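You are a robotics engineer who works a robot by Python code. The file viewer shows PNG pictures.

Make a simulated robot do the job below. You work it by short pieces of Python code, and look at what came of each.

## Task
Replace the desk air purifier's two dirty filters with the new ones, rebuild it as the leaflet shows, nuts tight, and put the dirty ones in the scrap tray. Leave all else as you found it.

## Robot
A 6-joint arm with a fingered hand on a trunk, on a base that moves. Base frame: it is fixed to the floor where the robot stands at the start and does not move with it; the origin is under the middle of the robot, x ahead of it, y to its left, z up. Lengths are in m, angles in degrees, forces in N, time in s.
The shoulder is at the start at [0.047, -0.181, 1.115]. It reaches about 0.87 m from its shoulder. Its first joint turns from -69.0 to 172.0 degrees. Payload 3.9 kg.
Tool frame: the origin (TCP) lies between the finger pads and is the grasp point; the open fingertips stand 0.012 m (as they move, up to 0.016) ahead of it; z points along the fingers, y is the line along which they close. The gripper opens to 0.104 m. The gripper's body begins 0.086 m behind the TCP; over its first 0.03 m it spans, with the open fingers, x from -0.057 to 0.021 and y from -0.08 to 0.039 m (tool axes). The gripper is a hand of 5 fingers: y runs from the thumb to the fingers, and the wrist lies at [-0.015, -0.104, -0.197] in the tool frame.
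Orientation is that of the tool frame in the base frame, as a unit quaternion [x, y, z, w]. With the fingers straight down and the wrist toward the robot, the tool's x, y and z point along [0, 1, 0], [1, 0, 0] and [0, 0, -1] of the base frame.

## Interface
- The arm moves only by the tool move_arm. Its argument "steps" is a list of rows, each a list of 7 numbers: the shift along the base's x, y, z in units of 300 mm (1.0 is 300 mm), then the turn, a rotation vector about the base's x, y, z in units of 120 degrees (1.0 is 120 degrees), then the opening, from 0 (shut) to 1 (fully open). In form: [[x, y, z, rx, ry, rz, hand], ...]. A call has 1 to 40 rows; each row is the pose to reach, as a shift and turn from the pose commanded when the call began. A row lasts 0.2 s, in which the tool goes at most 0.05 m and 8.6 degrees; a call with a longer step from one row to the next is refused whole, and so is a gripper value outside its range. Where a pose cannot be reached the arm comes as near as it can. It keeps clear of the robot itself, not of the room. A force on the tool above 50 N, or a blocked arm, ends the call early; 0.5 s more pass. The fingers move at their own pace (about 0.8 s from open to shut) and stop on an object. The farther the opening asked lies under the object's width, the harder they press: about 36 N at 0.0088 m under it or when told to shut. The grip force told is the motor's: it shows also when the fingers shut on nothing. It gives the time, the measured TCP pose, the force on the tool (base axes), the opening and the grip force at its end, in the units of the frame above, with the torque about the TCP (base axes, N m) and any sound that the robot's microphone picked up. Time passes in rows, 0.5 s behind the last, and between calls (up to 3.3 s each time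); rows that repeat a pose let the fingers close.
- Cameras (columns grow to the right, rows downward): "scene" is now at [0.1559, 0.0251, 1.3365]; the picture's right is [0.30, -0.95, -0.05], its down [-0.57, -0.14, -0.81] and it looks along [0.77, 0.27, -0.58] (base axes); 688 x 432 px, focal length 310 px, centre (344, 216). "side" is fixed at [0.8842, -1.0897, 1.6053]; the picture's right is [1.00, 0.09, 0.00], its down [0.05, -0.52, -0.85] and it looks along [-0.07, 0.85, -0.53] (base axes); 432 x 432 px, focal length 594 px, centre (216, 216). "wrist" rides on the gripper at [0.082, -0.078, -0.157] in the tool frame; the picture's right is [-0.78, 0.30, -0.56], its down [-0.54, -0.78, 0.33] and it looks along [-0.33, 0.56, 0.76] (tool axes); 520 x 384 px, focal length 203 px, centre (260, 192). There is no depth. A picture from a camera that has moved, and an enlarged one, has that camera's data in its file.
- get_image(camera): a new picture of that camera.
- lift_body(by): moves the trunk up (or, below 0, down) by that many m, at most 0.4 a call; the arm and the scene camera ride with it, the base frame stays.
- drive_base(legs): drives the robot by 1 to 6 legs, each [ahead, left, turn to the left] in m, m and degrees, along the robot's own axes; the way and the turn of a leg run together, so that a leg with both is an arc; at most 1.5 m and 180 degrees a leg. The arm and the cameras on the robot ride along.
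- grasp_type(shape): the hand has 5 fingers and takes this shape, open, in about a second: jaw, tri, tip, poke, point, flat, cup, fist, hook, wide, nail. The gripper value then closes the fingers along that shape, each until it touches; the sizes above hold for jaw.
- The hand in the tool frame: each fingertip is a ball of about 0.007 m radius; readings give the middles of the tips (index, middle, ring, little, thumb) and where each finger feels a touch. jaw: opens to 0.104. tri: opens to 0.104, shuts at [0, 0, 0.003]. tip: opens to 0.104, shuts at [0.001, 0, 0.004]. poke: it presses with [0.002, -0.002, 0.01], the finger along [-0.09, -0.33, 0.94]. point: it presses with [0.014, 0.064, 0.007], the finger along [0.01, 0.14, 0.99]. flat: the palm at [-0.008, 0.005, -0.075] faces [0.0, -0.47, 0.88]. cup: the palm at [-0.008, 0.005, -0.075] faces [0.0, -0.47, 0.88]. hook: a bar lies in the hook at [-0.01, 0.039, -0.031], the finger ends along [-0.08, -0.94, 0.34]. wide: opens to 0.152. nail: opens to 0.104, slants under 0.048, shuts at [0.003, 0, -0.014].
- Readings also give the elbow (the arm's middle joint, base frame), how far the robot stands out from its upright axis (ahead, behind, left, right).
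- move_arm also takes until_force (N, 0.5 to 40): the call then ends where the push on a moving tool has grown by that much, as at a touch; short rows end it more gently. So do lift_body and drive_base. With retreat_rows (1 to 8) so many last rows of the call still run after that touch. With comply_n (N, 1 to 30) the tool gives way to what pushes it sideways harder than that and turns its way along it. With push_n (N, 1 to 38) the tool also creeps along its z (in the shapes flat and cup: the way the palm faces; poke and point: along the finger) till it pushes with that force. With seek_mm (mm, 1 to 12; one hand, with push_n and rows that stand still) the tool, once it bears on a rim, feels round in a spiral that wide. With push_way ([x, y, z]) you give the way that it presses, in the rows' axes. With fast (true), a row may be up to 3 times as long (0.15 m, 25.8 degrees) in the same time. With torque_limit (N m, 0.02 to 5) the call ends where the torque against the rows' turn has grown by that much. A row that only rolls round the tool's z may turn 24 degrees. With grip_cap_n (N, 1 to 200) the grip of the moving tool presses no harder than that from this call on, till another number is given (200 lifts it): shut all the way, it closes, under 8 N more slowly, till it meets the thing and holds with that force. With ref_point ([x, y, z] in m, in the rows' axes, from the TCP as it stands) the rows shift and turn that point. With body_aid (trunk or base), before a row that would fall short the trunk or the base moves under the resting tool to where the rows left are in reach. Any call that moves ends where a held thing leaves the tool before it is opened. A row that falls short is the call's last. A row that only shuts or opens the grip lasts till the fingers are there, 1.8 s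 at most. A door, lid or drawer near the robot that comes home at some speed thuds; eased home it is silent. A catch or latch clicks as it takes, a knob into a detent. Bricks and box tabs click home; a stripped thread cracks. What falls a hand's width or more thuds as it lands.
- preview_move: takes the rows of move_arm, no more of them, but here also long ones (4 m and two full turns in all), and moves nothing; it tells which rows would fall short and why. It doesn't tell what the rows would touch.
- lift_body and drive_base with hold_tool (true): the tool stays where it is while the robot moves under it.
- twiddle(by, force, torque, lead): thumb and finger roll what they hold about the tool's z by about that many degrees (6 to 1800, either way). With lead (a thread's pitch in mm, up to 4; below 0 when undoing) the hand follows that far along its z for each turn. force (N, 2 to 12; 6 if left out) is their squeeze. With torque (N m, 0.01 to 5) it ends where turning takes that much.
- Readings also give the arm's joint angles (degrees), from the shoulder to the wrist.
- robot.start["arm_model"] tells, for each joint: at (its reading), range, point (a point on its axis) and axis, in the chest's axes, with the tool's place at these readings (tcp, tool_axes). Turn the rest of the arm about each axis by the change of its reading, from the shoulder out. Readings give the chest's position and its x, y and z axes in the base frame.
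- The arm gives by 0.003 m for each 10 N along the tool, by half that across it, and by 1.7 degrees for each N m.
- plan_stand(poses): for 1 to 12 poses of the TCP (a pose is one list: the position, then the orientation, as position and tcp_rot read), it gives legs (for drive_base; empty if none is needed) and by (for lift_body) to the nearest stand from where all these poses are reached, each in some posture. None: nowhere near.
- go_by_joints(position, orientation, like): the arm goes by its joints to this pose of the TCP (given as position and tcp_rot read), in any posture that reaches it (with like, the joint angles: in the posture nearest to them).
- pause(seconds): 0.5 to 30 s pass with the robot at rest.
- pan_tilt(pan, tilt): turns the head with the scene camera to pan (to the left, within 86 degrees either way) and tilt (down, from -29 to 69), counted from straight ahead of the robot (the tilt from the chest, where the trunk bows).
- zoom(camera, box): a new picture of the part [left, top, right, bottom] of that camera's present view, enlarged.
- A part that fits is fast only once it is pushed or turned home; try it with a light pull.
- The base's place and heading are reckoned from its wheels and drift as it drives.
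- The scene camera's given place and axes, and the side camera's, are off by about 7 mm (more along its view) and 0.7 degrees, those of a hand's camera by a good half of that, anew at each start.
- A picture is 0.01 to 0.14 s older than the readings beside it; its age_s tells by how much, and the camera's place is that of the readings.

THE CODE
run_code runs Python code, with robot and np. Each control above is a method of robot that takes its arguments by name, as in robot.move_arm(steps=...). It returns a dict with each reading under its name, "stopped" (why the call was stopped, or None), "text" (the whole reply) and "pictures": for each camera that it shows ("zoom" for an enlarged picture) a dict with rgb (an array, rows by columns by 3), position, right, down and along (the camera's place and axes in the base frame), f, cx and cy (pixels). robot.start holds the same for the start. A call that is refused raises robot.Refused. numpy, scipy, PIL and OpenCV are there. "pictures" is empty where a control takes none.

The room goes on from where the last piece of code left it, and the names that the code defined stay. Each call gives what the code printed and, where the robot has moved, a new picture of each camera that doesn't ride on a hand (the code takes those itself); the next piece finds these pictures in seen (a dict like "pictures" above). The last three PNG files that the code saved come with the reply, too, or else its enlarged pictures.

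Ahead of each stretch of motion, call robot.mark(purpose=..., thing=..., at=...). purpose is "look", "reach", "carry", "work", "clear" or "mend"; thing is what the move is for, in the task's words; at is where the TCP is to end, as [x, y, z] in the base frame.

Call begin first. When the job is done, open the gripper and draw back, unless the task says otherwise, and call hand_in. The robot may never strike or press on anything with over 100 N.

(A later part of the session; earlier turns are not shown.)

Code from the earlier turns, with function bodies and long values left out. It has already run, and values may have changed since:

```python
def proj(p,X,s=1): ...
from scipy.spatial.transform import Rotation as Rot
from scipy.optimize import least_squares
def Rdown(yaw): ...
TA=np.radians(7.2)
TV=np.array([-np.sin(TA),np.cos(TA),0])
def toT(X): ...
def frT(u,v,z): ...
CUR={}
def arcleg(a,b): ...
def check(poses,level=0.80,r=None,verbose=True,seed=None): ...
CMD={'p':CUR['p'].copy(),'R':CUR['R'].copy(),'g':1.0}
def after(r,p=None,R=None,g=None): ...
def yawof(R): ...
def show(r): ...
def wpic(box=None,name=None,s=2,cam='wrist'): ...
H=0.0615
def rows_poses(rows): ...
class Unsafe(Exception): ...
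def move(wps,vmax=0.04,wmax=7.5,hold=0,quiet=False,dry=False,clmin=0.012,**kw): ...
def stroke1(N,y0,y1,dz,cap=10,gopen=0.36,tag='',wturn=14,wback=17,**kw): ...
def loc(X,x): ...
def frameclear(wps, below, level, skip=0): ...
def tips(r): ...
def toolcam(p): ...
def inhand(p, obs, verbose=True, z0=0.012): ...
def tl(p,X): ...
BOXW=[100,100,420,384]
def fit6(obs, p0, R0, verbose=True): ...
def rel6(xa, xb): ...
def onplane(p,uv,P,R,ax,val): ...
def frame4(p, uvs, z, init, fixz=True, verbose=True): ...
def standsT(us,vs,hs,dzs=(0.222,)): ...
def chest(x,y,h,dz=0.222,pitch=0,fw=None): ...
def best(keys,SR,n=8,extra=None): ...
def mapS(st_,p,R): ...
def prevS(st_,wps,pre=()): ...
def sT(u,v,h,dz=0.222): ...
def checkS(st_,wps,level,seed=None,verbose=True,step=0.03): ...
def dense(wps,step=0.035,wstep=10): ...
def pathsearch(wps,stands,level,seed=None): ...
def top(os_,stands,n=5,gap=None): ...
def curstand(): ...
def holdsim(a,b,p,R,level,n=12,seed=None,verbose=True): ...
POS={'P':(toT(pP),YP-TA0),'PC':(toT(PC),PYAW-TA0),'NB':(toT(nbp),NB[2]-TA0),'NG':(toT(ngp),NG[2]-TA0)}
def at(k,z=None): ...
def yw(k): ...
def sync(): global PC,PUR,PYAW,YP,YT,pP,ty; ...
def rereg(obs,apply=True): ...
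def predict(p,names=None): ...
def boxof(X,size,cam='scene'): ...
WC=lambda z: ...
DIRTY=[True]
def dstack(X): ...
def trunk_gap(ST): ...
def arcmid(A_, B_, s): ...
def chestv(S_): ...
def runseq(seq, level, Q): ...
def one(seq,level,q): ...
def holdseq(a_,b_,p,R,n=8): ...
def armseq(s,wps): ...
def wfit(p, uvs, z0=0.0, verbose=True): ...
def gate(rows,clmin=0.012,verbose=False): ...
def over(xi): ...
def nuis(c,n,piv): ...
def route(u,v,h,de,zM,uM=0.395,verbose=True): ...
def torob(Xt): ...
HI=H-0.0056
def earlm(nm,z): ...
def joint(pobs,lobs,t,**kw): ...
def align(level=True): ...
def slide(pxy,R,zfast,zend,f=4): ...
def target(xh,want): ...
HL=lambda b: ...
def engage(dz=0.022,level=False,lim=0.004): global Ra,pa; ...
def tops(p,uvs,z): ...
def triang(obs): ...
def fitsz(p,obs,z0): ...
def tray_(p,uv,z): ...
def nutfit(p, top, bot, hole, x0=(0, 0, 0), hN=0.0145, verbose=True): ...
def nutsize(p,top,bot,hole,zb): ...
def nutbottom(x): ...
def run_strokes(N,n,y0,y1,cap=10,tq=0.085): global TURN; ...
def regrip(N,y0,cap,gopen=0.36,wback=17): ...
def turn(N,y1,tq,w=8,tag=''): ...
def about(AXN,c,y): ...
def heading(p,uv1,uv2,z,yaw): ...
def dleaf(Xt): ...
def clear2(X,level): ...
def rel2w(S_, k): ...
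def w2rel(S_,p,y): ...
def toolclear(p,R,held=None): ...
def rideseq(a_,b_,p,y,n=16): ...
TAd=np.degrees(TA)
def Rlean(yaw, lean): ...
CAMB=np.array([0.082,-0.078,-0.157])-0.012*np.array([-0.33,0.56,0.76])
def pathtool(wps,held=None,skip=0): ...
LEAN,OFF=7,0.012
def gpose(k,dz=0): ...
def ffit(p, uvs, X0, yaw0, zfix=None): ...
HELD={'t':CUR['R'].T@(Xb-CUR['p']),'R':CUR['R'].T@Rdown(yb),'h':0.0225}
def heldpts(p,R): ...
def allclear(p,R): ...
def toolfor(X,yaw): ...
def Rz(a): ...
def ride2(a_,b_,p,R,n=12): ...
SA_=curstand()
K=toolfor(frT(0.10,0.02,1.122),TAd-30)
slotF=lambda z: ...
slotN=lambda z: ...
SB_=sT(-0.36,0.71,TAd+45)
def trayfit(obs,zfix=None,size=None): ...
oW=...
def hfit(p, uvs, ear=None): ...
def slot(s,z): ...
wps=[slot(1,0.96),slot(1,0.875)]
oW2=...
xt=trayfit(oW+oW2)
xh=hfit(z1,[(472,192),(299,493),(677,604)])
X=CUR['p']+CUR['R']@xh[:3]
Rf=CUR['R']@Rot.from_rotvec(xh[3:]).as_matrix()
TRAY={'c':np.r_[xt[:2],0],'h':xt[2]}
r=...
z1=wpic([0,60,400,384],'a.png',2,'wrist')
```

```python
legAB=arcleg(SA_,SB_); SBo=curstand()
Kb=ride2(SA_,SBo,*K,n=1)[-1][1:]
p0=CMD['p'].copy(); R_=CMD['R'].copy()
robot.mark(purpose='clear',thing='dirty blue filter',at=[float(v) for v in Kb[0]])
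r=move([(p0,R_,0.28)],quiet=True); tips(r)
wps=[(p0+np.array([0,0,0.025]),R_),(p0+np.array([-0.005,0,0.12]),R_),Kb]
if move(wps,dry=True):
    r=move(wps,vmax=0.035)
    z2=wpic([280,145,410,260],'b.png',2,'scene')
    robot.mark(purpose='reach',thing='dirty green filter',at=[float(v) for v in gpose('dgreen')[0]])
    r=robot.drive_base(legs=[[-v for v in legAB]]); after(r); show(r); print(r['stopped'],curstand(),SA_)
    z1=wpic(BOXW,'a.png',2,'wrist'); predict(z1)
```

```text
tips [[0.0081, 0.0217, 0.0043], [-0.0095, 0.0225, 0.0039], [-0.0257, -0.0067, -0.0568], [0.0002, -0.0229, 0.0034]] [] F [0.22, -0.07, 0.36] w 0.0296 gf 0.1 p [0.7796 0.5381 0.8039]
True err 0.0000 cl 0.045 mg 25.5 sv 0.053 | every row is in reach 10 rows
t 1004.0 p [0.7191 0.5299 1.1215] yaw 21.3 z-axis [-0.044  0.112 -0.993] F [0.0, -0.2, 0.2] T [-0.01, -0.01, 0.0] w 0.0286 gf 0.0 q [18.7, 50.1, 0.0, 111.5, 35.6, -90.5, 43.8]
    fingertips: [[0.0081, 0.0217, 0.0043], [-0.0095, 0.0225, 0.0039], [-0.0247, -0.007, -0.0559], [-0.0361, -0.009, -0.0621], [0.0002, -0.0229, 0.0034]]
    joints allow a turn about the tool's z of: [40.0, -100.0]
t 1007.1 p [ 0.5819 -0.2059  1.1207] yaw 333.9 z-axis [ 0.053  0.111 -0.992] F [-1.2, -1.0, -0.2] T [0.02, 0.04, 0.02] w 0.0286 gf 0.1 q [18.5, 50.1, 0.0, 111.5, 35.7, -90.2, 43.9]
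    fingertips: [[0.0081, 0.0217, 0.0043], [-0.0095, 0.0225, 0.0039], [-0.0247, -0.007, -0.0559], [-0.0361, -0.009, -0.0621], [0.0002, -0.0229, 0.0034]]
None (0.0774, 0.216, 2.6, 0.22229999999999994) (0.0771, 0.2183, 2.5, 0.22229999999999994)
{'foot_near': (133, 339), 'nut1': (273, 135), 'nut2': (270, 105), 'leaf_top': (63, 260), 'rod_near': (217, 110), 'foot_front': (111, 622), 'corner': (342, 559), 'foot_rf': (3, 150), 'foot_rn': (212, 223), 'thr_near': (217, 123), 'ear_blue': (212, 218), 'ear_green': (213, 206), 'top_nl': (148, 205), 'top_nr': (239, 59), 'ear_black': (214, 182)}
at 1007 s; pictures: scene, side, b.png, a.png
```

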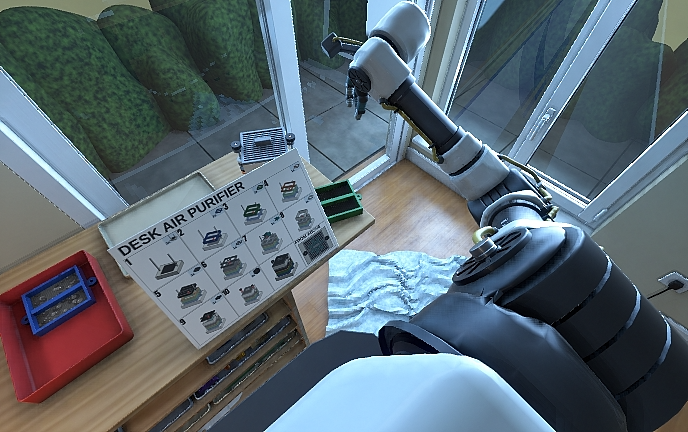

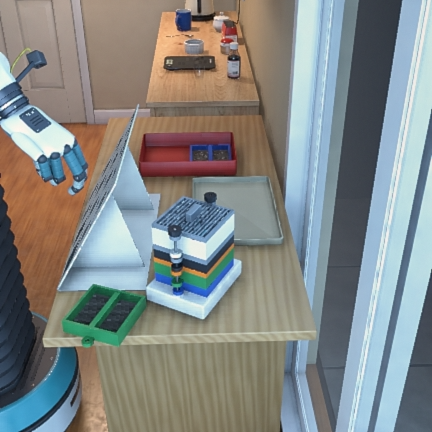

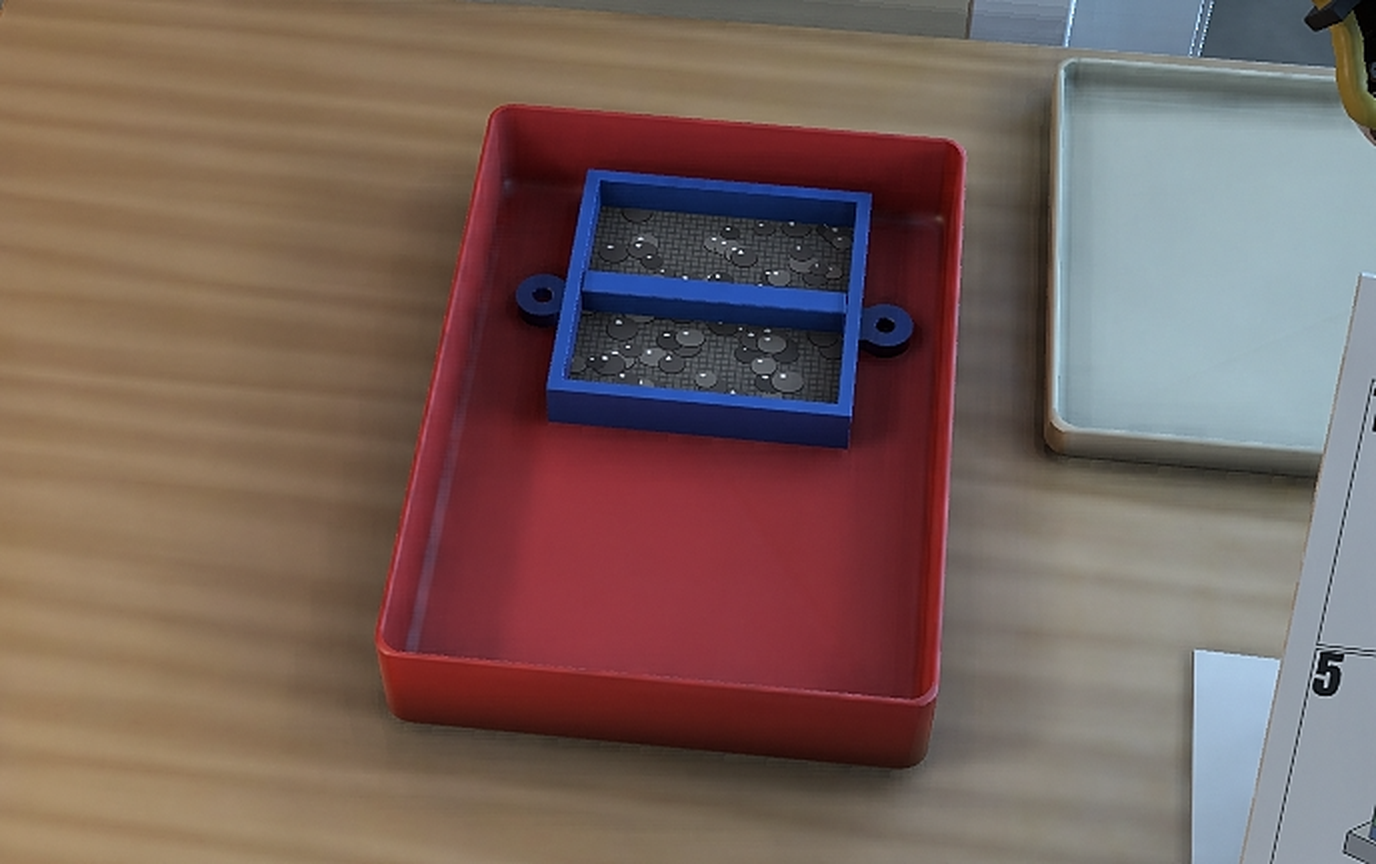

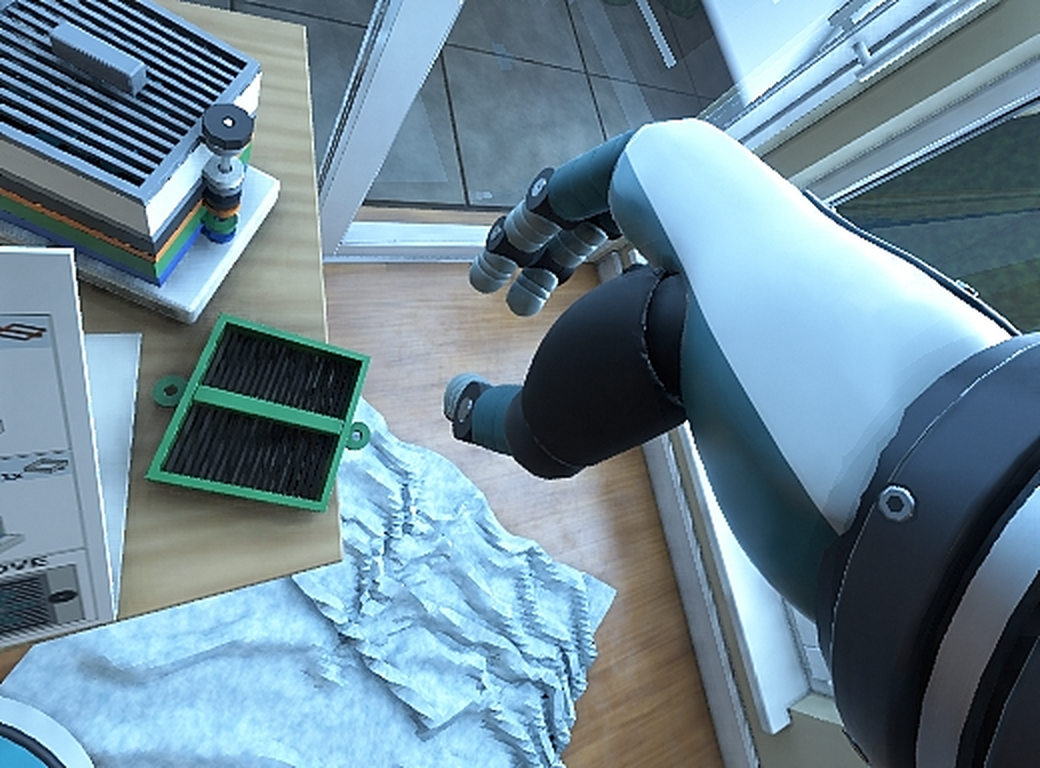

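```python
Xg,yg=ffit(z1,[(222,314),(147,477),(324,511),(370,356)],at('dgreen'),yw('dgreen'))
Xg,yg=ffit(z1,[(222,314),(147,477),(324,511),(370,356)],at('dgreen'),yw('dgreen'),0.809)
tg=toT(Xg); POS['dgreen']=(np.array([tg[0],tg[1],0.8058]),yg-np.degrees(TA))
pg,Rg=gpose('dgreen')
wps=[(pg+np.array([0,0,0.14])-0.012*TV,Rg),(pg+np.array([0,0,0.025]),Rg)]
print(pathtool(wps), dleaf(toT(pg+Rg@CAMB)))
if move(wps,dry=True) and pathtool(wps)[0]>0.015 and np.hypot(tg[0]-0.116,tg[1]-0.047)<0.008:
    robot.mark(purpose='reach',thing='dirty green filter',at=[float(v) for v in pg])
    r=move(wps,vmax=0.032,hold=1)
    z1=wpic(BOXW,'a.png',2,'wrist')
```

```text
table [0.1213 0.0443 0.8057] heading -22.8 res [-0.4 -0.2 -0.3 -0.2  0.6 -0.6  0.1  1.1]
table [0.1209 0.0445 0.809 ] heading -22.8 res [-0.5 -1.  -1.1  0.1  1.2 -0.   0.9  0.7]
(0.0327, array([0.116, 0.033, 0.831])) 0.04321946341508022
True err 0.0000 cl 0.065 mg 29.6 sv 0.063 | every row is in reach 8 rows
t 1009.5 p [ 0.6051 -0.1771  0.8303] yaw 343.2 z-axis [ 0.038  0.123 -0.992] F [-0.6, -0.7, 0.4] T [0.01, 0.0, 0.0] w 0.0286 gf 0.1 q [12.4, 24.2, 0.0, 75.2, 20.3, -51.1, 17.0]
    fingertips: [[0.0081, 0.0217, 0.0043], [-0.0095, 0.0225, 0.0039], [-0.0247, -0.007, -0.0559], [-0.0361, -0.009, -0.0621], [0.0002, -0.0229, 0.0034]]
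    joints allow a turn about the tool's z of: [100.0, -60.0]
at 1010 s; pictures: scene, side, a.png
```

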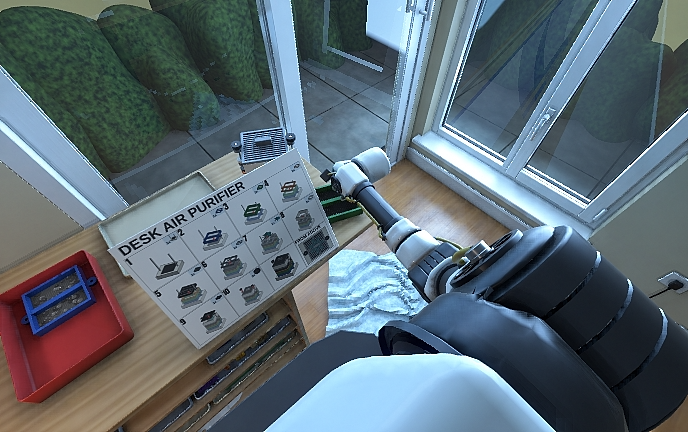

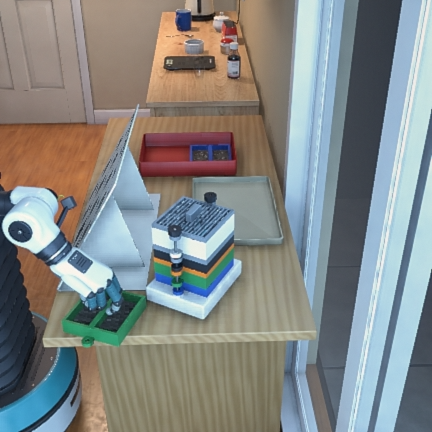

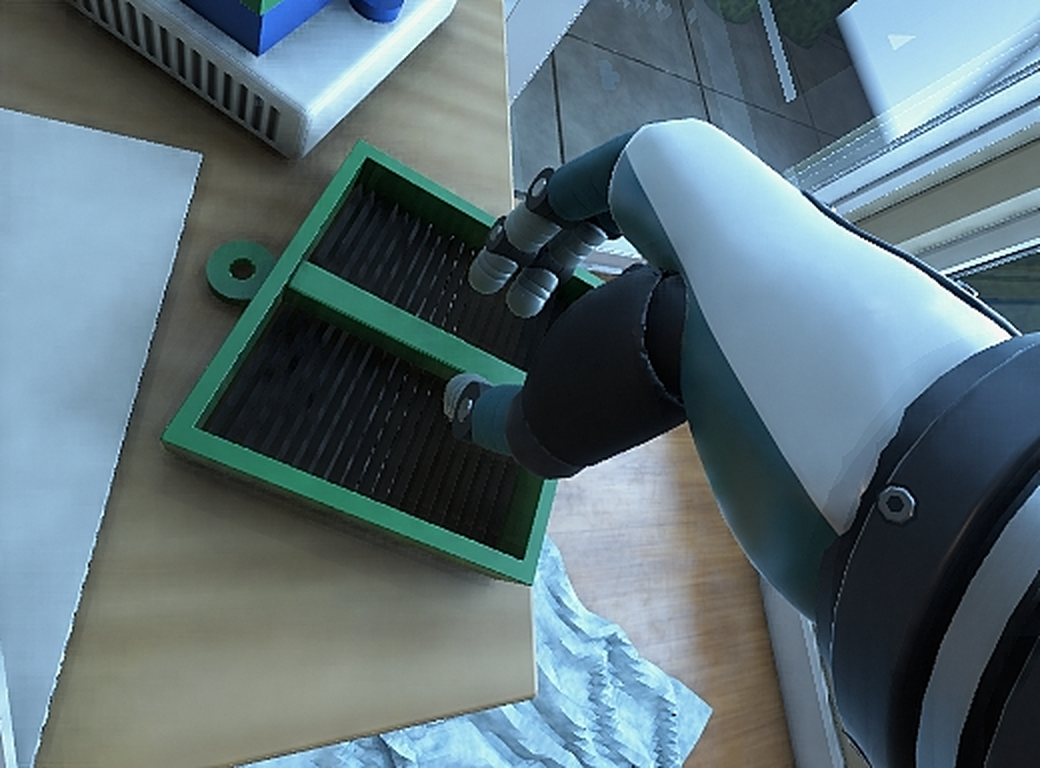

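```python
Xg,yg=ffit(z1,[(359,139),(160,438),(531,584)],at('dgreen'),yw('dgreen'))
tg=toT(Xg); POS['dgreen']=(np.array([tg[0],tg[1],0.8053]),yg-np.degrees(TA))
pg=at('dgreen')-Rdown(yg)[:,0]*OFF+Rdown(yg)[:,1]*0.0015; Rg=Rlean(yg-2.5,LEAN)
assert np.linalg.norm((pg-CMD['p'])[:2])<0.007
robot.mark(purpose='reach',thing='dirty green filter',at=[float(v) for v in pg])
r=move([(pg+np.array([0,0,0.014]),Rg),(pg,Rg)],vmax=0.014,until_force=6,grip_cap_n=15)
if not r['stopped']:
    r=move([(pg,Rg,0.0)],hold=1,quiet=True); tips(r)
    z1=wpic(BOXW,'a.png',2,'wrist')
```

```text
table [0.1212 0.0461 0.8086] heading -22.6 res [-0.4  0.4 -0.  -0.5  0.4  0.2]
t 1010.9 p [ 0.6074 -0.1764  0.8054] yaw 340.9 z-axis [ 0.035  0.116 -0.993] F [0.0, -0.3, 0.3] T [0.01, -0.01, 0.0] w 0.0286 gf 0.1 q [13.9, 21.9, 0.0, 69.2, 17.1, -47.2, 18.1]
    fingertips: [[0.0081, 0.0217, 0.0043], [-0.0095, 0.0225, 0.0039], [-0.0247, -0.007, -0.0559], [-0.0361, -0.009, -0.0621], [0.0002, -0.0229, 0.0034]]
    joints allow a turn about the tool's z of: [90.0, -60.0]
   tips [[0.0104, 0.0056, 0.0055], [-0.0084, 0.0082, 0.0045], [-0.0251, -0.0068, -0.063], [0.0004, -0.0142, 0.0033]] ['touch: [[0.0098, 0.0015, 0.0055], [-0.0092, 0.003, 0.0043], -, -, [0.0004, -0.0089, 0.0032]]'] F [-0.06, 0.08, 0.94] w 0.0033 gf 14.3 p [ 0.6074 -0.1773  0.8054]
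at 1013 s; pictures: scene, side, a.png
```

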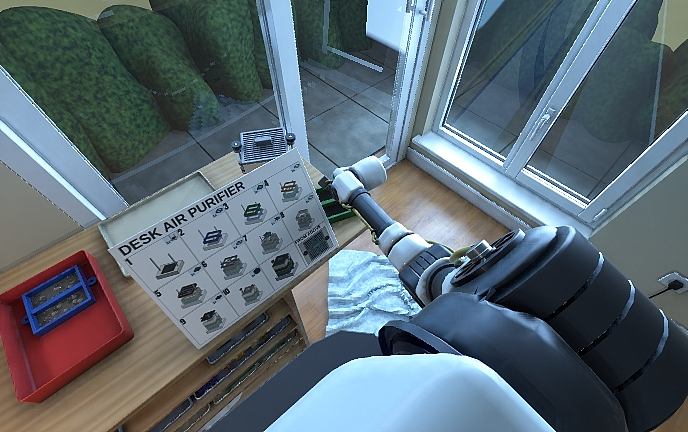

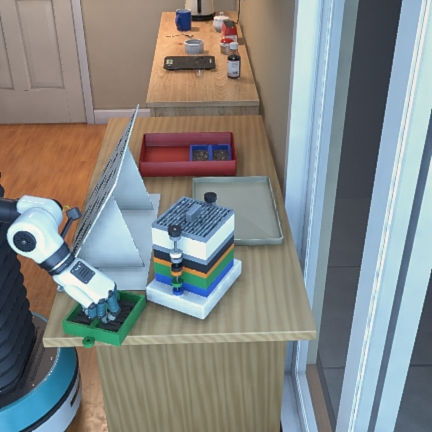

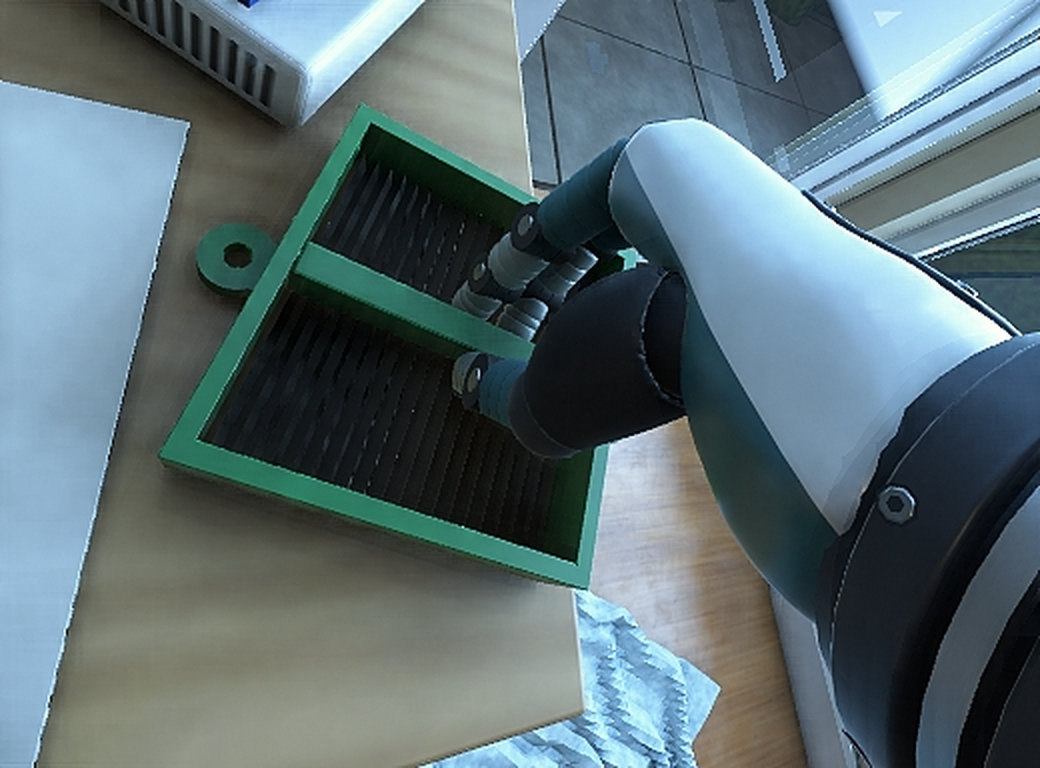

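```python
Xg,yg=ffit(z1,[(361,103),(158,456),(588,588)],at('dgreen'),yw('dgreen'))
HELD={'t':CUR['R'].T@(Xg-CUR['p']),'R':CUR['R'].T@Rdown(yg),'h':0.029}; print(HELD['t'].round(4))
SA2=curstand(); K=toolfor(frT(0.09,0.02,1.125),TAd-32)
lift=[(CMD['p']+np.array([0,0,0.015]),CMD['R']),toolfor(frT(0.105,0.02,0.87),yg),K]
cl=[round(float(allclear(p,R)),3) for p,R in dense([(CMD['p'],CMD['R'])]+lift,0.03)]; print('lift',cl)
rs=ride2(SA2,SB_,*K); print('ride clear',[round(float(allclear(p,R)),3) for _,p,R in rs])
robot.mark(purpose='carry',thing='dirty green filter',at=[float(v) for v in slot(-1,0.812)[0]])
if move(lift,dry=True) and min(cl[4:])>0.02:
    r=move(lift,vmax=0.03,hold=1); z1=wpic(BOXW,'a.png',2,'wrist')
```

```text
table [0.1222 0.0465 0.8089] heading -21.2 res [-0.6  0.2  0.2 -0.4  0.2  0.4]
[ 0.0134 -0.0022 -0.002 ]
lift [0.0, 0.005, 0.019, 0.032, 0.032, 0.031, 0.032, 0.036, 0.037, 0.038, 0.04, 0.046, 0.061]
ride clear [0.061, 0.046, 0.046, 0.046, 0.046, 0.046, 0.046, 0.046, 0.046, 0.05, 0.06, 0.078, 0.122]
True err 0.0000 cl 0.056 mg 23.3 sv 0.052 | every row is in reach 10 rows
t 1016.0 p [ 0.5771 -0.2058  1.1217] yaw 329.8 z-axis [ 0.06   0.108 -0.992] F [-0.7, 0.0, -1.6] T [-0.02, -0.05, -0.03] w 0.0025 gf 15.0 q [18.4, 49.2, 0.0, 112.6, 32.9, -92.7, 47.3]
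    fingertips: [[0.0078, 0.0075, 0.0043], [-0.0084, 0.0082, 0.0045], [-0.0249, -0.0038, -0.0652], [-0.037, -0.0059, -0.0703], [0.0008, -0.0124, 0.0033]]
    touch: [[0.0083, 0.0039, 0.0049], [-0.008, 0.0028, 0.003], -, -, [0.0005, -0.0086, 0.0028]]
    joints allow a turn about the tool's z of: [40.0, -110.0]
at 1016 s; pictures: scene, side, a.png
```

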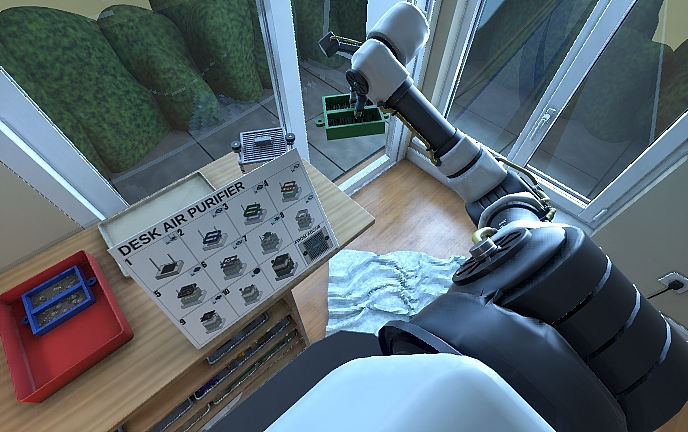

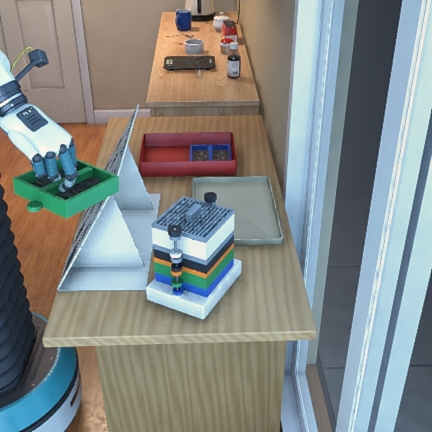

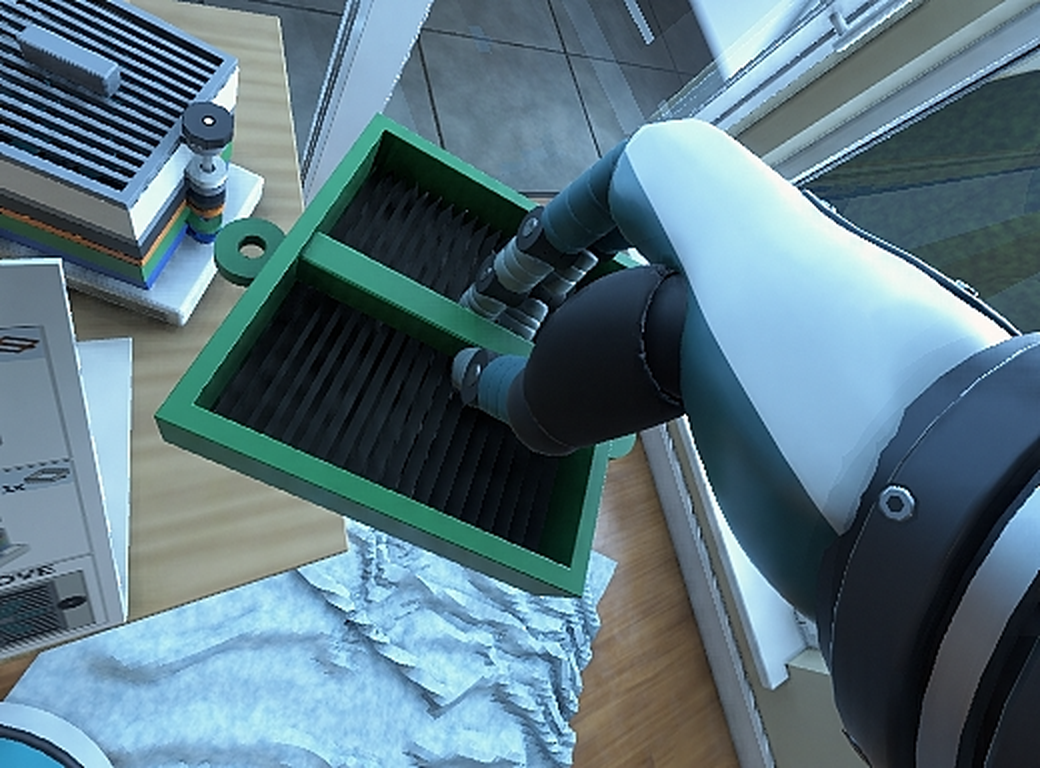

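```python
def hfit2(p,uvs,ear=None,w=2):
    C=[(H,H),(H,-H),(-H,-H),(-H,H)]; cam=toolcam(p); rv0=Rot.from_matrix(HELD['R']).as_rotvec()
    def f(x):
        Rr=Rot.from_rotvec(x[3:]).as_matrix()
        return np.concatenate([proj(cam,x[:3]+Rr@np.array([c[0],c[1],0]),2)-np.array(uv) for c,uv in zip(C,uvs) if uv is not None]+[(x[3:5]-rv0[:2])*w]+([proj(cam,x[:3]+Rr@np.array([c[0],c[1],0]),2)-np.array(uv) for c,uv in ear] if ear else []))
    s=least_squares(f,np.r_[HELD['t'],rv0],x_scale=[.001]*3+[.01]*3)
    print('t mm',(s.x[:3]*1000).round(1),'rot',np.degrees(s.x[3:]).round(1),'was',np.degrees(rv0).round(1),'res',s.fun.round(1)); return s.x
xh=hfit2(z1,[(378,112),(154,417),(584,578)],[((HI,HI),(382,129)),((HI,-HI),(193,405)),((-HI,-HI),(571,567))])
Rf=CUR['R']@Rot.from_rotvec(xh[3:]).as_matrix(); print('tilt',np.degrees(np.arccos(-Rf[2,2])))
z2=wpic(BOXW,'a.png',2,'wrist'); z3=wpic([0,120,130,250],'b.png',2,'side'); z4=wpic([300,60,400,160],'c.png',2,'scene')
```

```text
t mm [13.3 -0.5 -0.6] rot [  2.6 -11.8   0.5] was [ 0.1 -6.9 -4.1] res [-4.5 -0.7  3.4 -1.1 -0.6 10.4  0.1 -0.2 -1.2 -1.1  0.9 -0.9 -0.1 -6.9]
tilt 5.4060105713349165
at 1016 s; pictures: a.png, b.png, c.png
```

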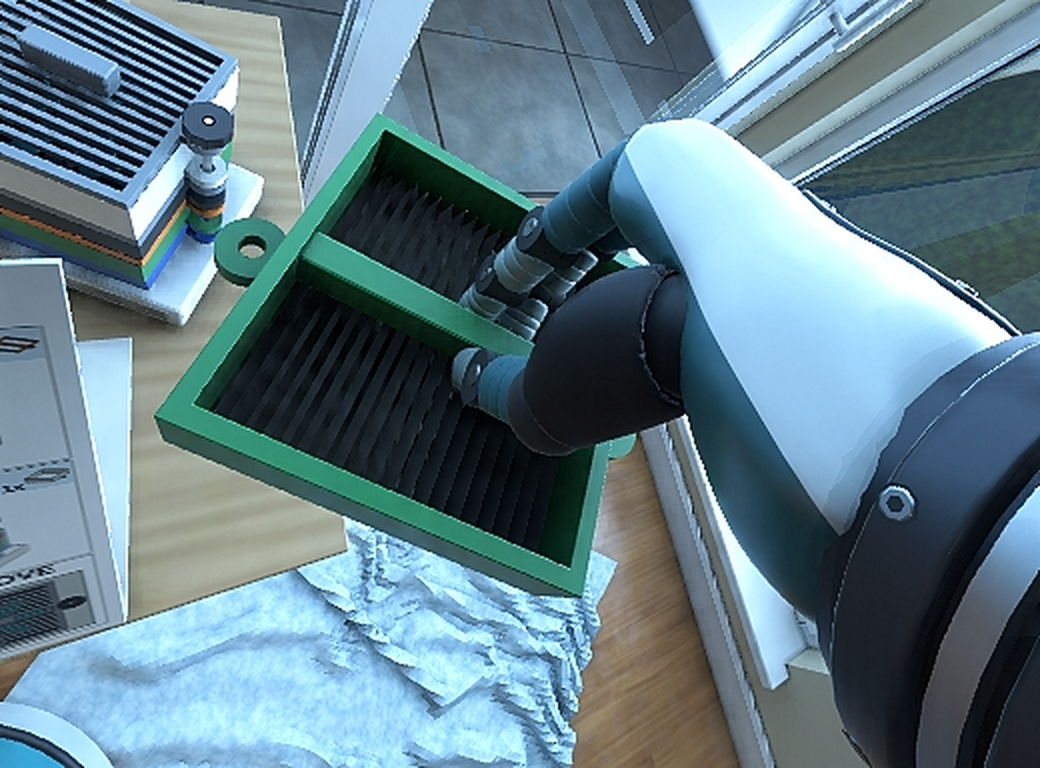

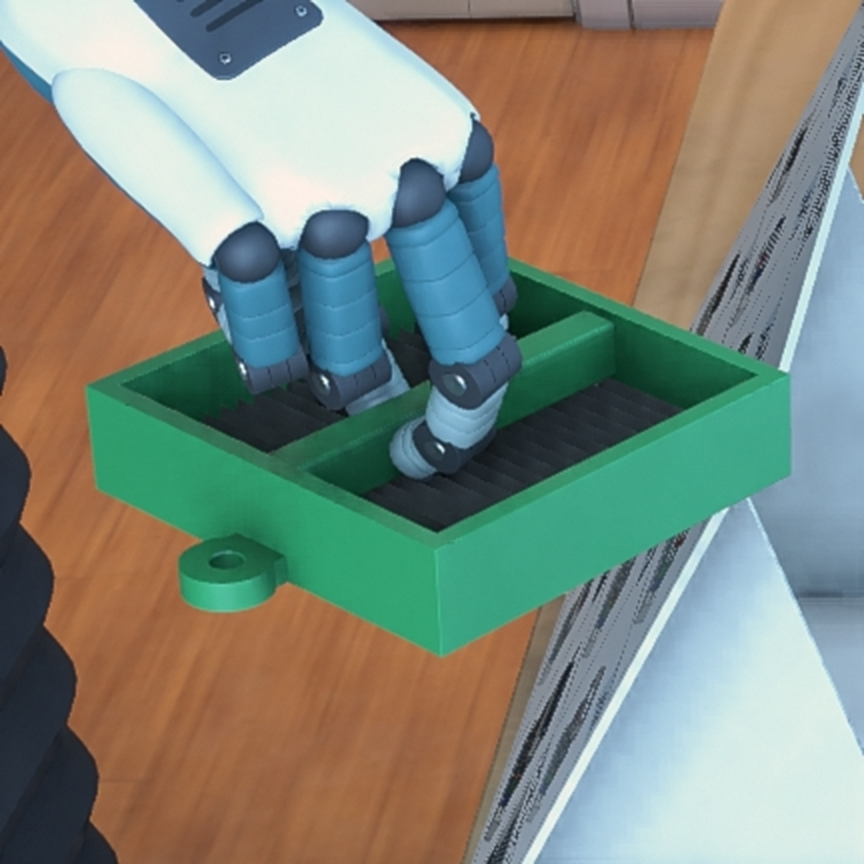

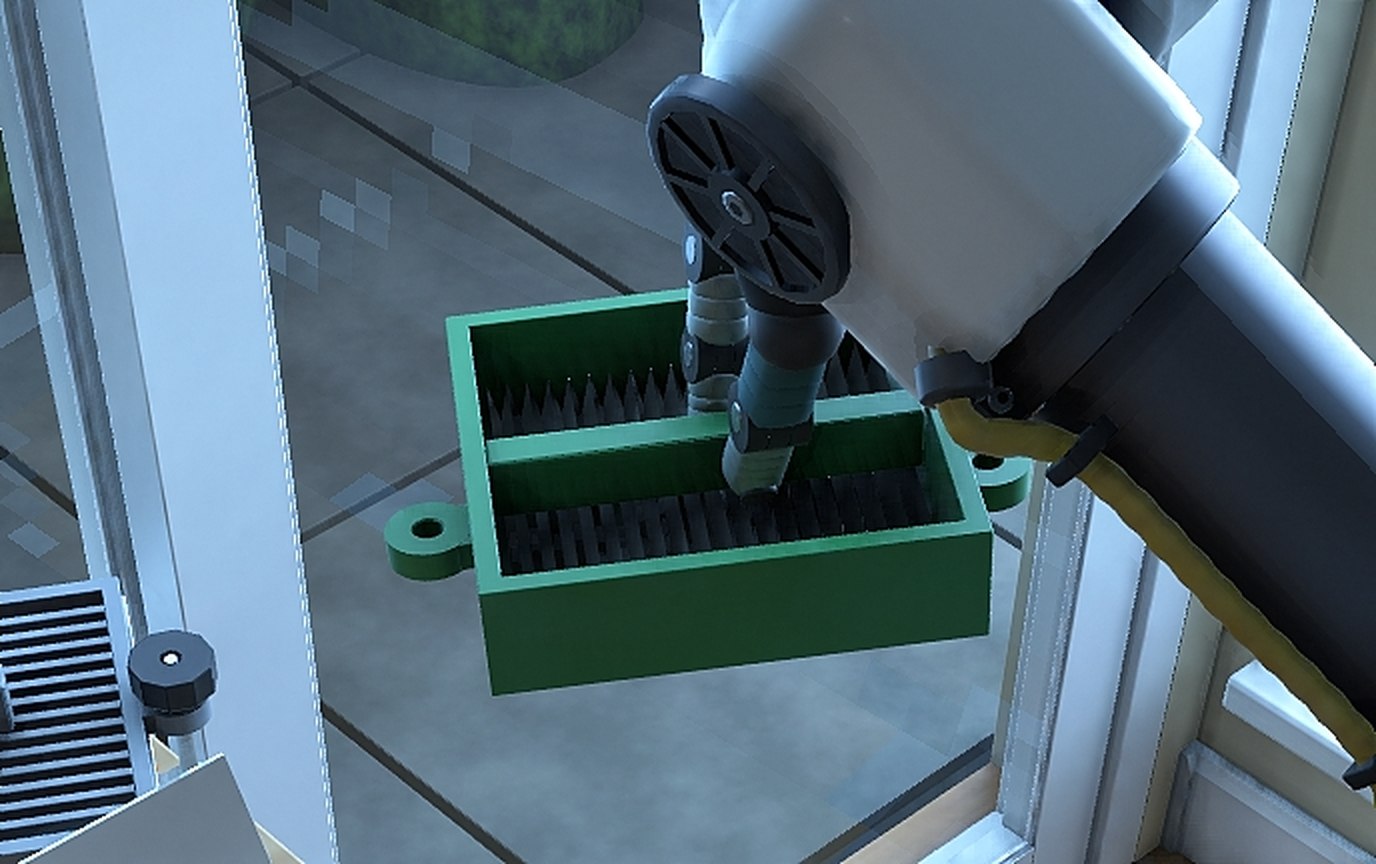

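```python
robot.mark(purpose='carry',thing='dirty green filter',at=[float(v) for v in slot(-1,0.812)[0]])
r=robot.drive_base(legs=[legAB]); after(r); show(r); print(r['stopped'],curstand(),SBo); DIRTY[0]=False
z1=wpic([50,210,230,380],'a.png',2,'wrist'); z2=wpic([280,145,410,260],'b.png',2,'scene'); z3=wpic(BOXW,'c.png',2,'wrist')
```

```text
t 1018.7 p [0.7111 0.5254 1.1205] yaw 17.5 z-axis [-0.036  0.116 -0.993] F [-0.2, 0.0, -0.3] T [-0.04, -0.01, -0.03] w 0.0026 gf 14.8 q [18.3, 49.4, 0.0, 112.4, 33.0, -92.4, 47.3]
    fingertips: [[0.0089, 0.007, 0.0048], [-0.0089, 0.0077, 0.005], [-0.0249, -0.0038, -0.0652], [-0.037, -0.0059, -0.0703], [-0.0006, -0.0141, 0.0024]]
    touch: [[0.0085, 0.0028, 0.005], [-0.0093, 0.0049, 0.0044], -, -, [-0.0002, -0.0091, 0.0036]]
None (0.0563, 0.4441, 50.2, 0.2216999999999998) (0.0615, 0.4437, 49.9, 0.22249999999999992)
at 1019 s; pictures: scene, side, a.png, b.png, c.png
```

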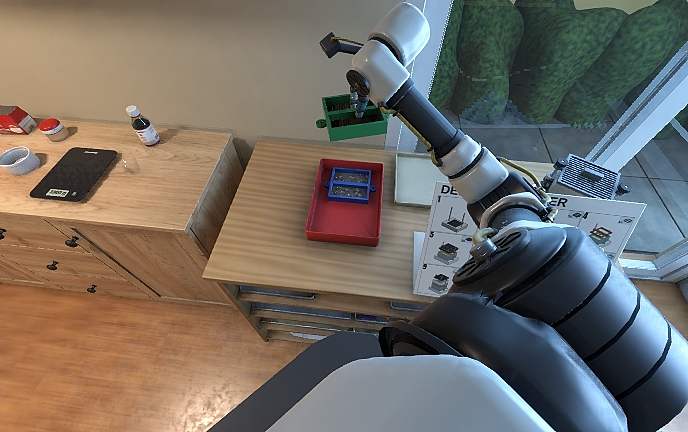

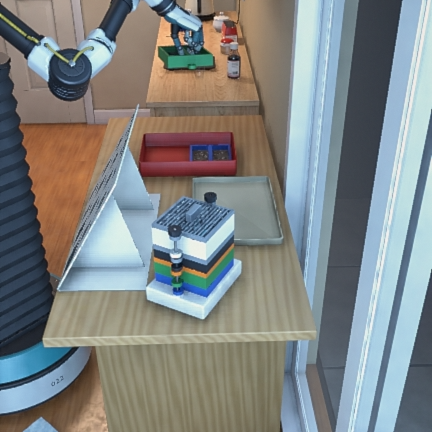

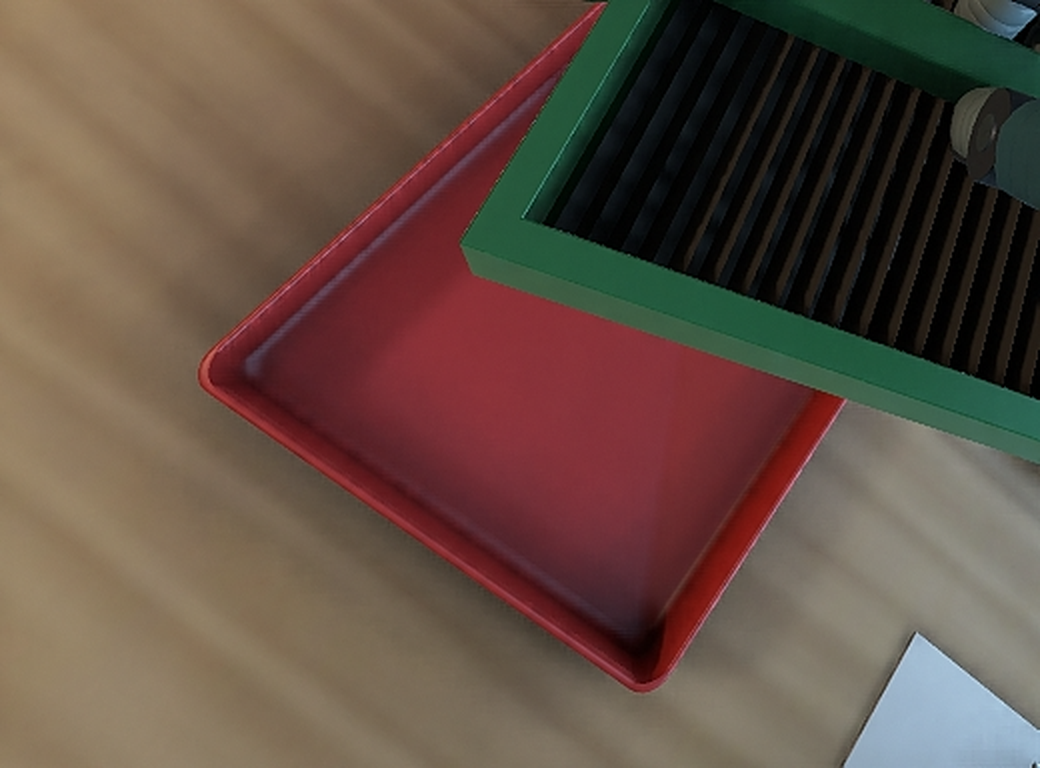

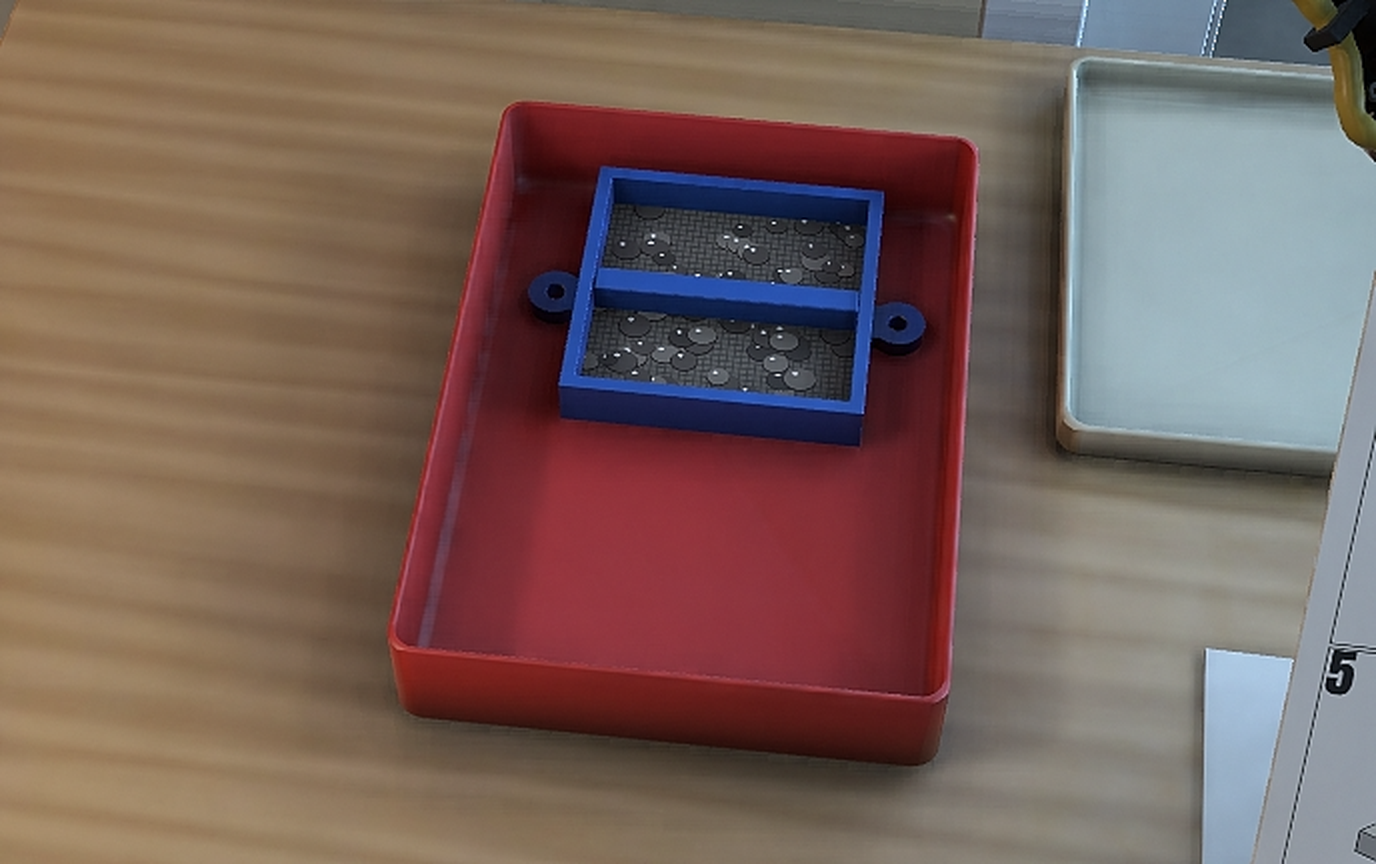

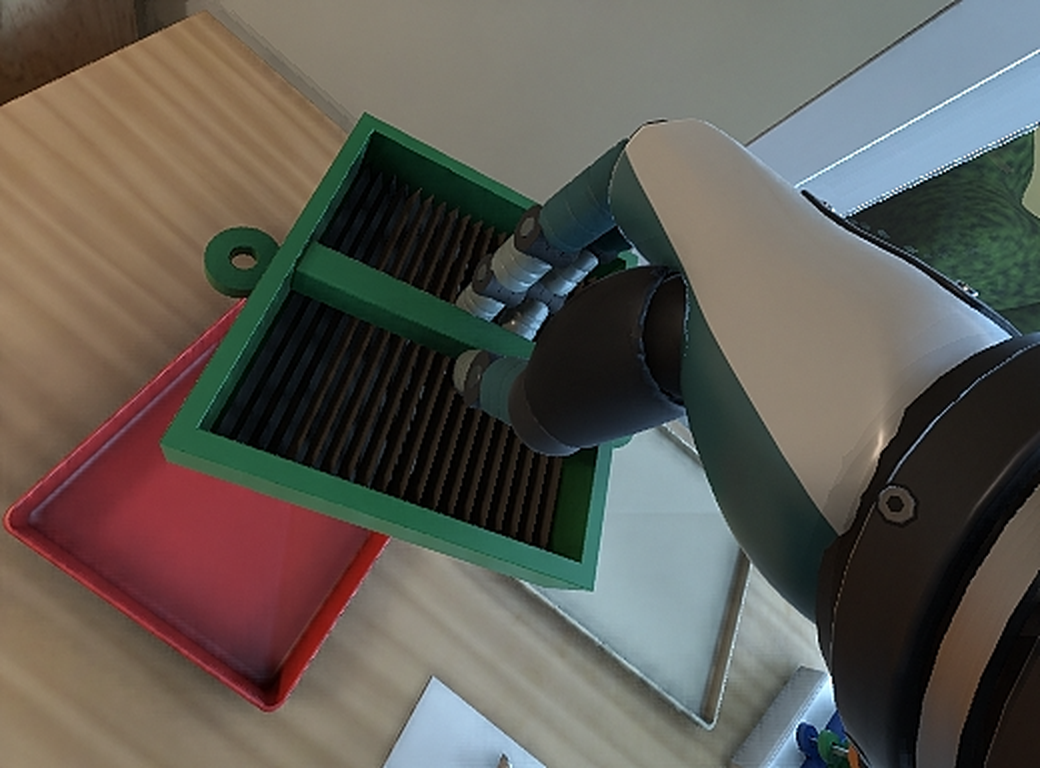

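```python
xh=hfit2(z3,[(366,112),(160,443),(594,588),(639,254)],[((HI,HI),(371,129)),((HI,-HI),(198,429)),((-HI,-HI),(582,564))])
oW=[(z1,'v+',(210,352)),(z1,'v+',(600,4)),(z1,'u-',(212,396)),(z1,'u-',(628,688)),(z1,'v-',(668,678)),(z1,'v-',(847,400))]
HS=(0.1409,0.1007); xt=trayfit(oW,0.8322,HS)
HELD['t']=xh[:3].copy(); HELD['R']=Rot.from_rotvec(xh[3:]).as_matrix(); TRAY={'c':np.r_[xt[:2],0],'h':xt[2]}
wps=[slot(-1,0.97),slot(-1,0.88)]
_=check(dense([(CMD['p'],CMD['R'])]+wps+[slot(-1,0.812)],0.06),0.982)
print([round(float(allclear(p,R)),3) for p,R in dense([(CMD['p'],CMD['R'])]+wps,0.04)]); print(move(wps,dry=True))
```

```text
t mm [12.2 -2.8 -2. ] rot [ 2.4 -9.8 -2.6] was [ 0.1 -6.9 -4.1] res [-1.9 -0.3  0.5  0.3  0.5  1.4  0.4  0.7  0.1 -0.1  1.5  0.1 -0.4 -0.3
 -0.6 -1.7]
centre [0.7041 0.5426] T [0.293  0.7389] head -2.25 half [0.138 0.096] z 0.8430 res [ 0.7 -0.1  0.2 -0.2  0.4  0.2]
[0.298 0.721 1.12 ] [ 18.  49.   0. 111.  33. -92.  47.] elT [0.02 0.47 1.15] err 0.000 cl 0.074 mg 23 sv 0.053
[0.275 0.724 1.069] [ 10.  44.   0. 115.  23. -89.  53.] elT [-0.02  0.47  1.12] err 0.000 cl 0.081 mg 26 sv 0.057
[0.252 0.727 1.018] [  4.  36.   0. 115.  11. -86.  57.] elT [-0.06  0.48  1.08] err 0.000 cl 0.094 mg 29 sv 0.069
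[0.228 0.73  0.966] [ -1.  26.   0. 113.  -1. -81.  60.] elT [-0.11  0.5   1.05] err 0.000 cl 0.104 mg 31 sv 0.086
[0.228 0.73  0.921] [ -2.  23.   0. 107.  -4. -74.  60.] elT [-0.13  0.51  1.04] err 0.000 cl 0.092 mg 37 sv 0.102
[0.228 0.73  0.876] [ -3.  20.   0.  99.  -7. -66.  60.] elT [-0.14  0.51  1.03] err 0.000 cl 0.087 mg 43 sv 0.114
[0.228 0.73  0.842] [ -3.  18.   0.  93.  -9. -60.  61.] elT [-0.15  0.52  1.03] err 0.000 cl 0.083 mg 41 sv 0.112
[0.228 0.73  0.808] [ -2.  16.   0.  86. -12. -53.  62.] elT [-0.15  0.53  1.03] err 0.000 cl 0.069 mg 39 sv 0.104
[0.111, 0.106, 0.101, 0.097, 0.096, 0.092, 0.066, 0.036, 0.006]
True err 0.0000 cl 0.078 mg 25.3 sv 0.054 | every row is in reach 8 rows
True
at 1019 s; pictures: scene, side
```

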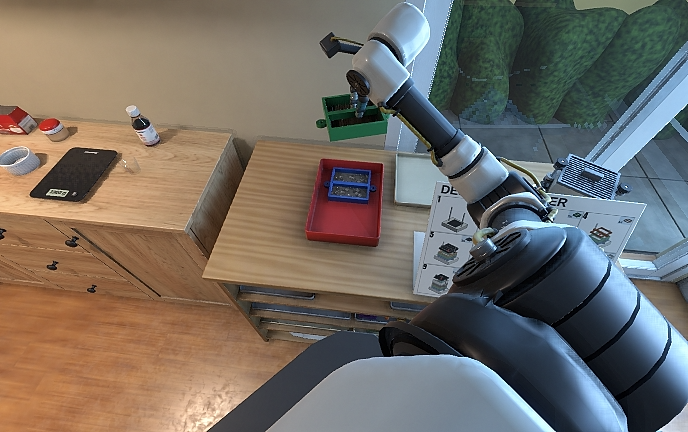

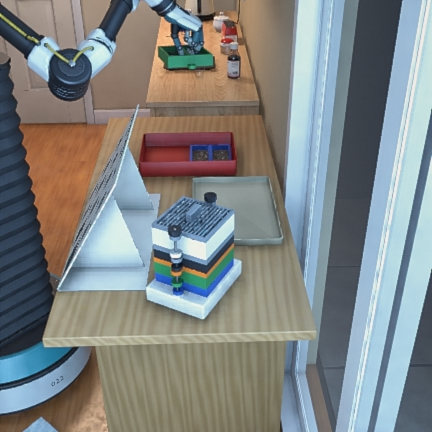

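```python
robot.mark(purpose='carry',thing='dirty green filter',at=[float(v) for v in slot(-1,0.812)[0]])
r=move(wps,vmax=0.032,hold=1)
z1=wpic([0,60,400,384],'a.png',2,'wrist'); z2=wpic([280,145,410,260],'b.png',2,'scene'); z3=wpic([120,90,260,200],'c.png',2,'side')
```

```text
t 1021.2 p [0.6399 0.527  0.8769] yaw 1.2 z-axis [ 0.026  0.172 -0.985] F [0.3, 0.2, -1.0] T [0.01, 0.0, -0.03] w 0.0039 gf 14.9 q [-3.2, 20.0, 0.0, 100.3, -7.0, -66.5, 59.9]
    fingertips: [[0.0089, 0.007, 0.0048], [-0.0091, 0.0092, 0.0041], [-0.0249, -0.0038, -0.0652], [-0.037, -0.0059, -0.0703], [-0.0012, -0.0136, 0.0031]]
    touch: [[0.0079, 0.0033, 0.0048], [-0.009, 0.0034, 0.0035], -, -, [0.0002, -0.008, 0.0035]]
    joints allow a turn about the tool's z of: [90.0, -180.0]
at 1021 s; pictures: scene, side, a.png, b.png, c.png
```

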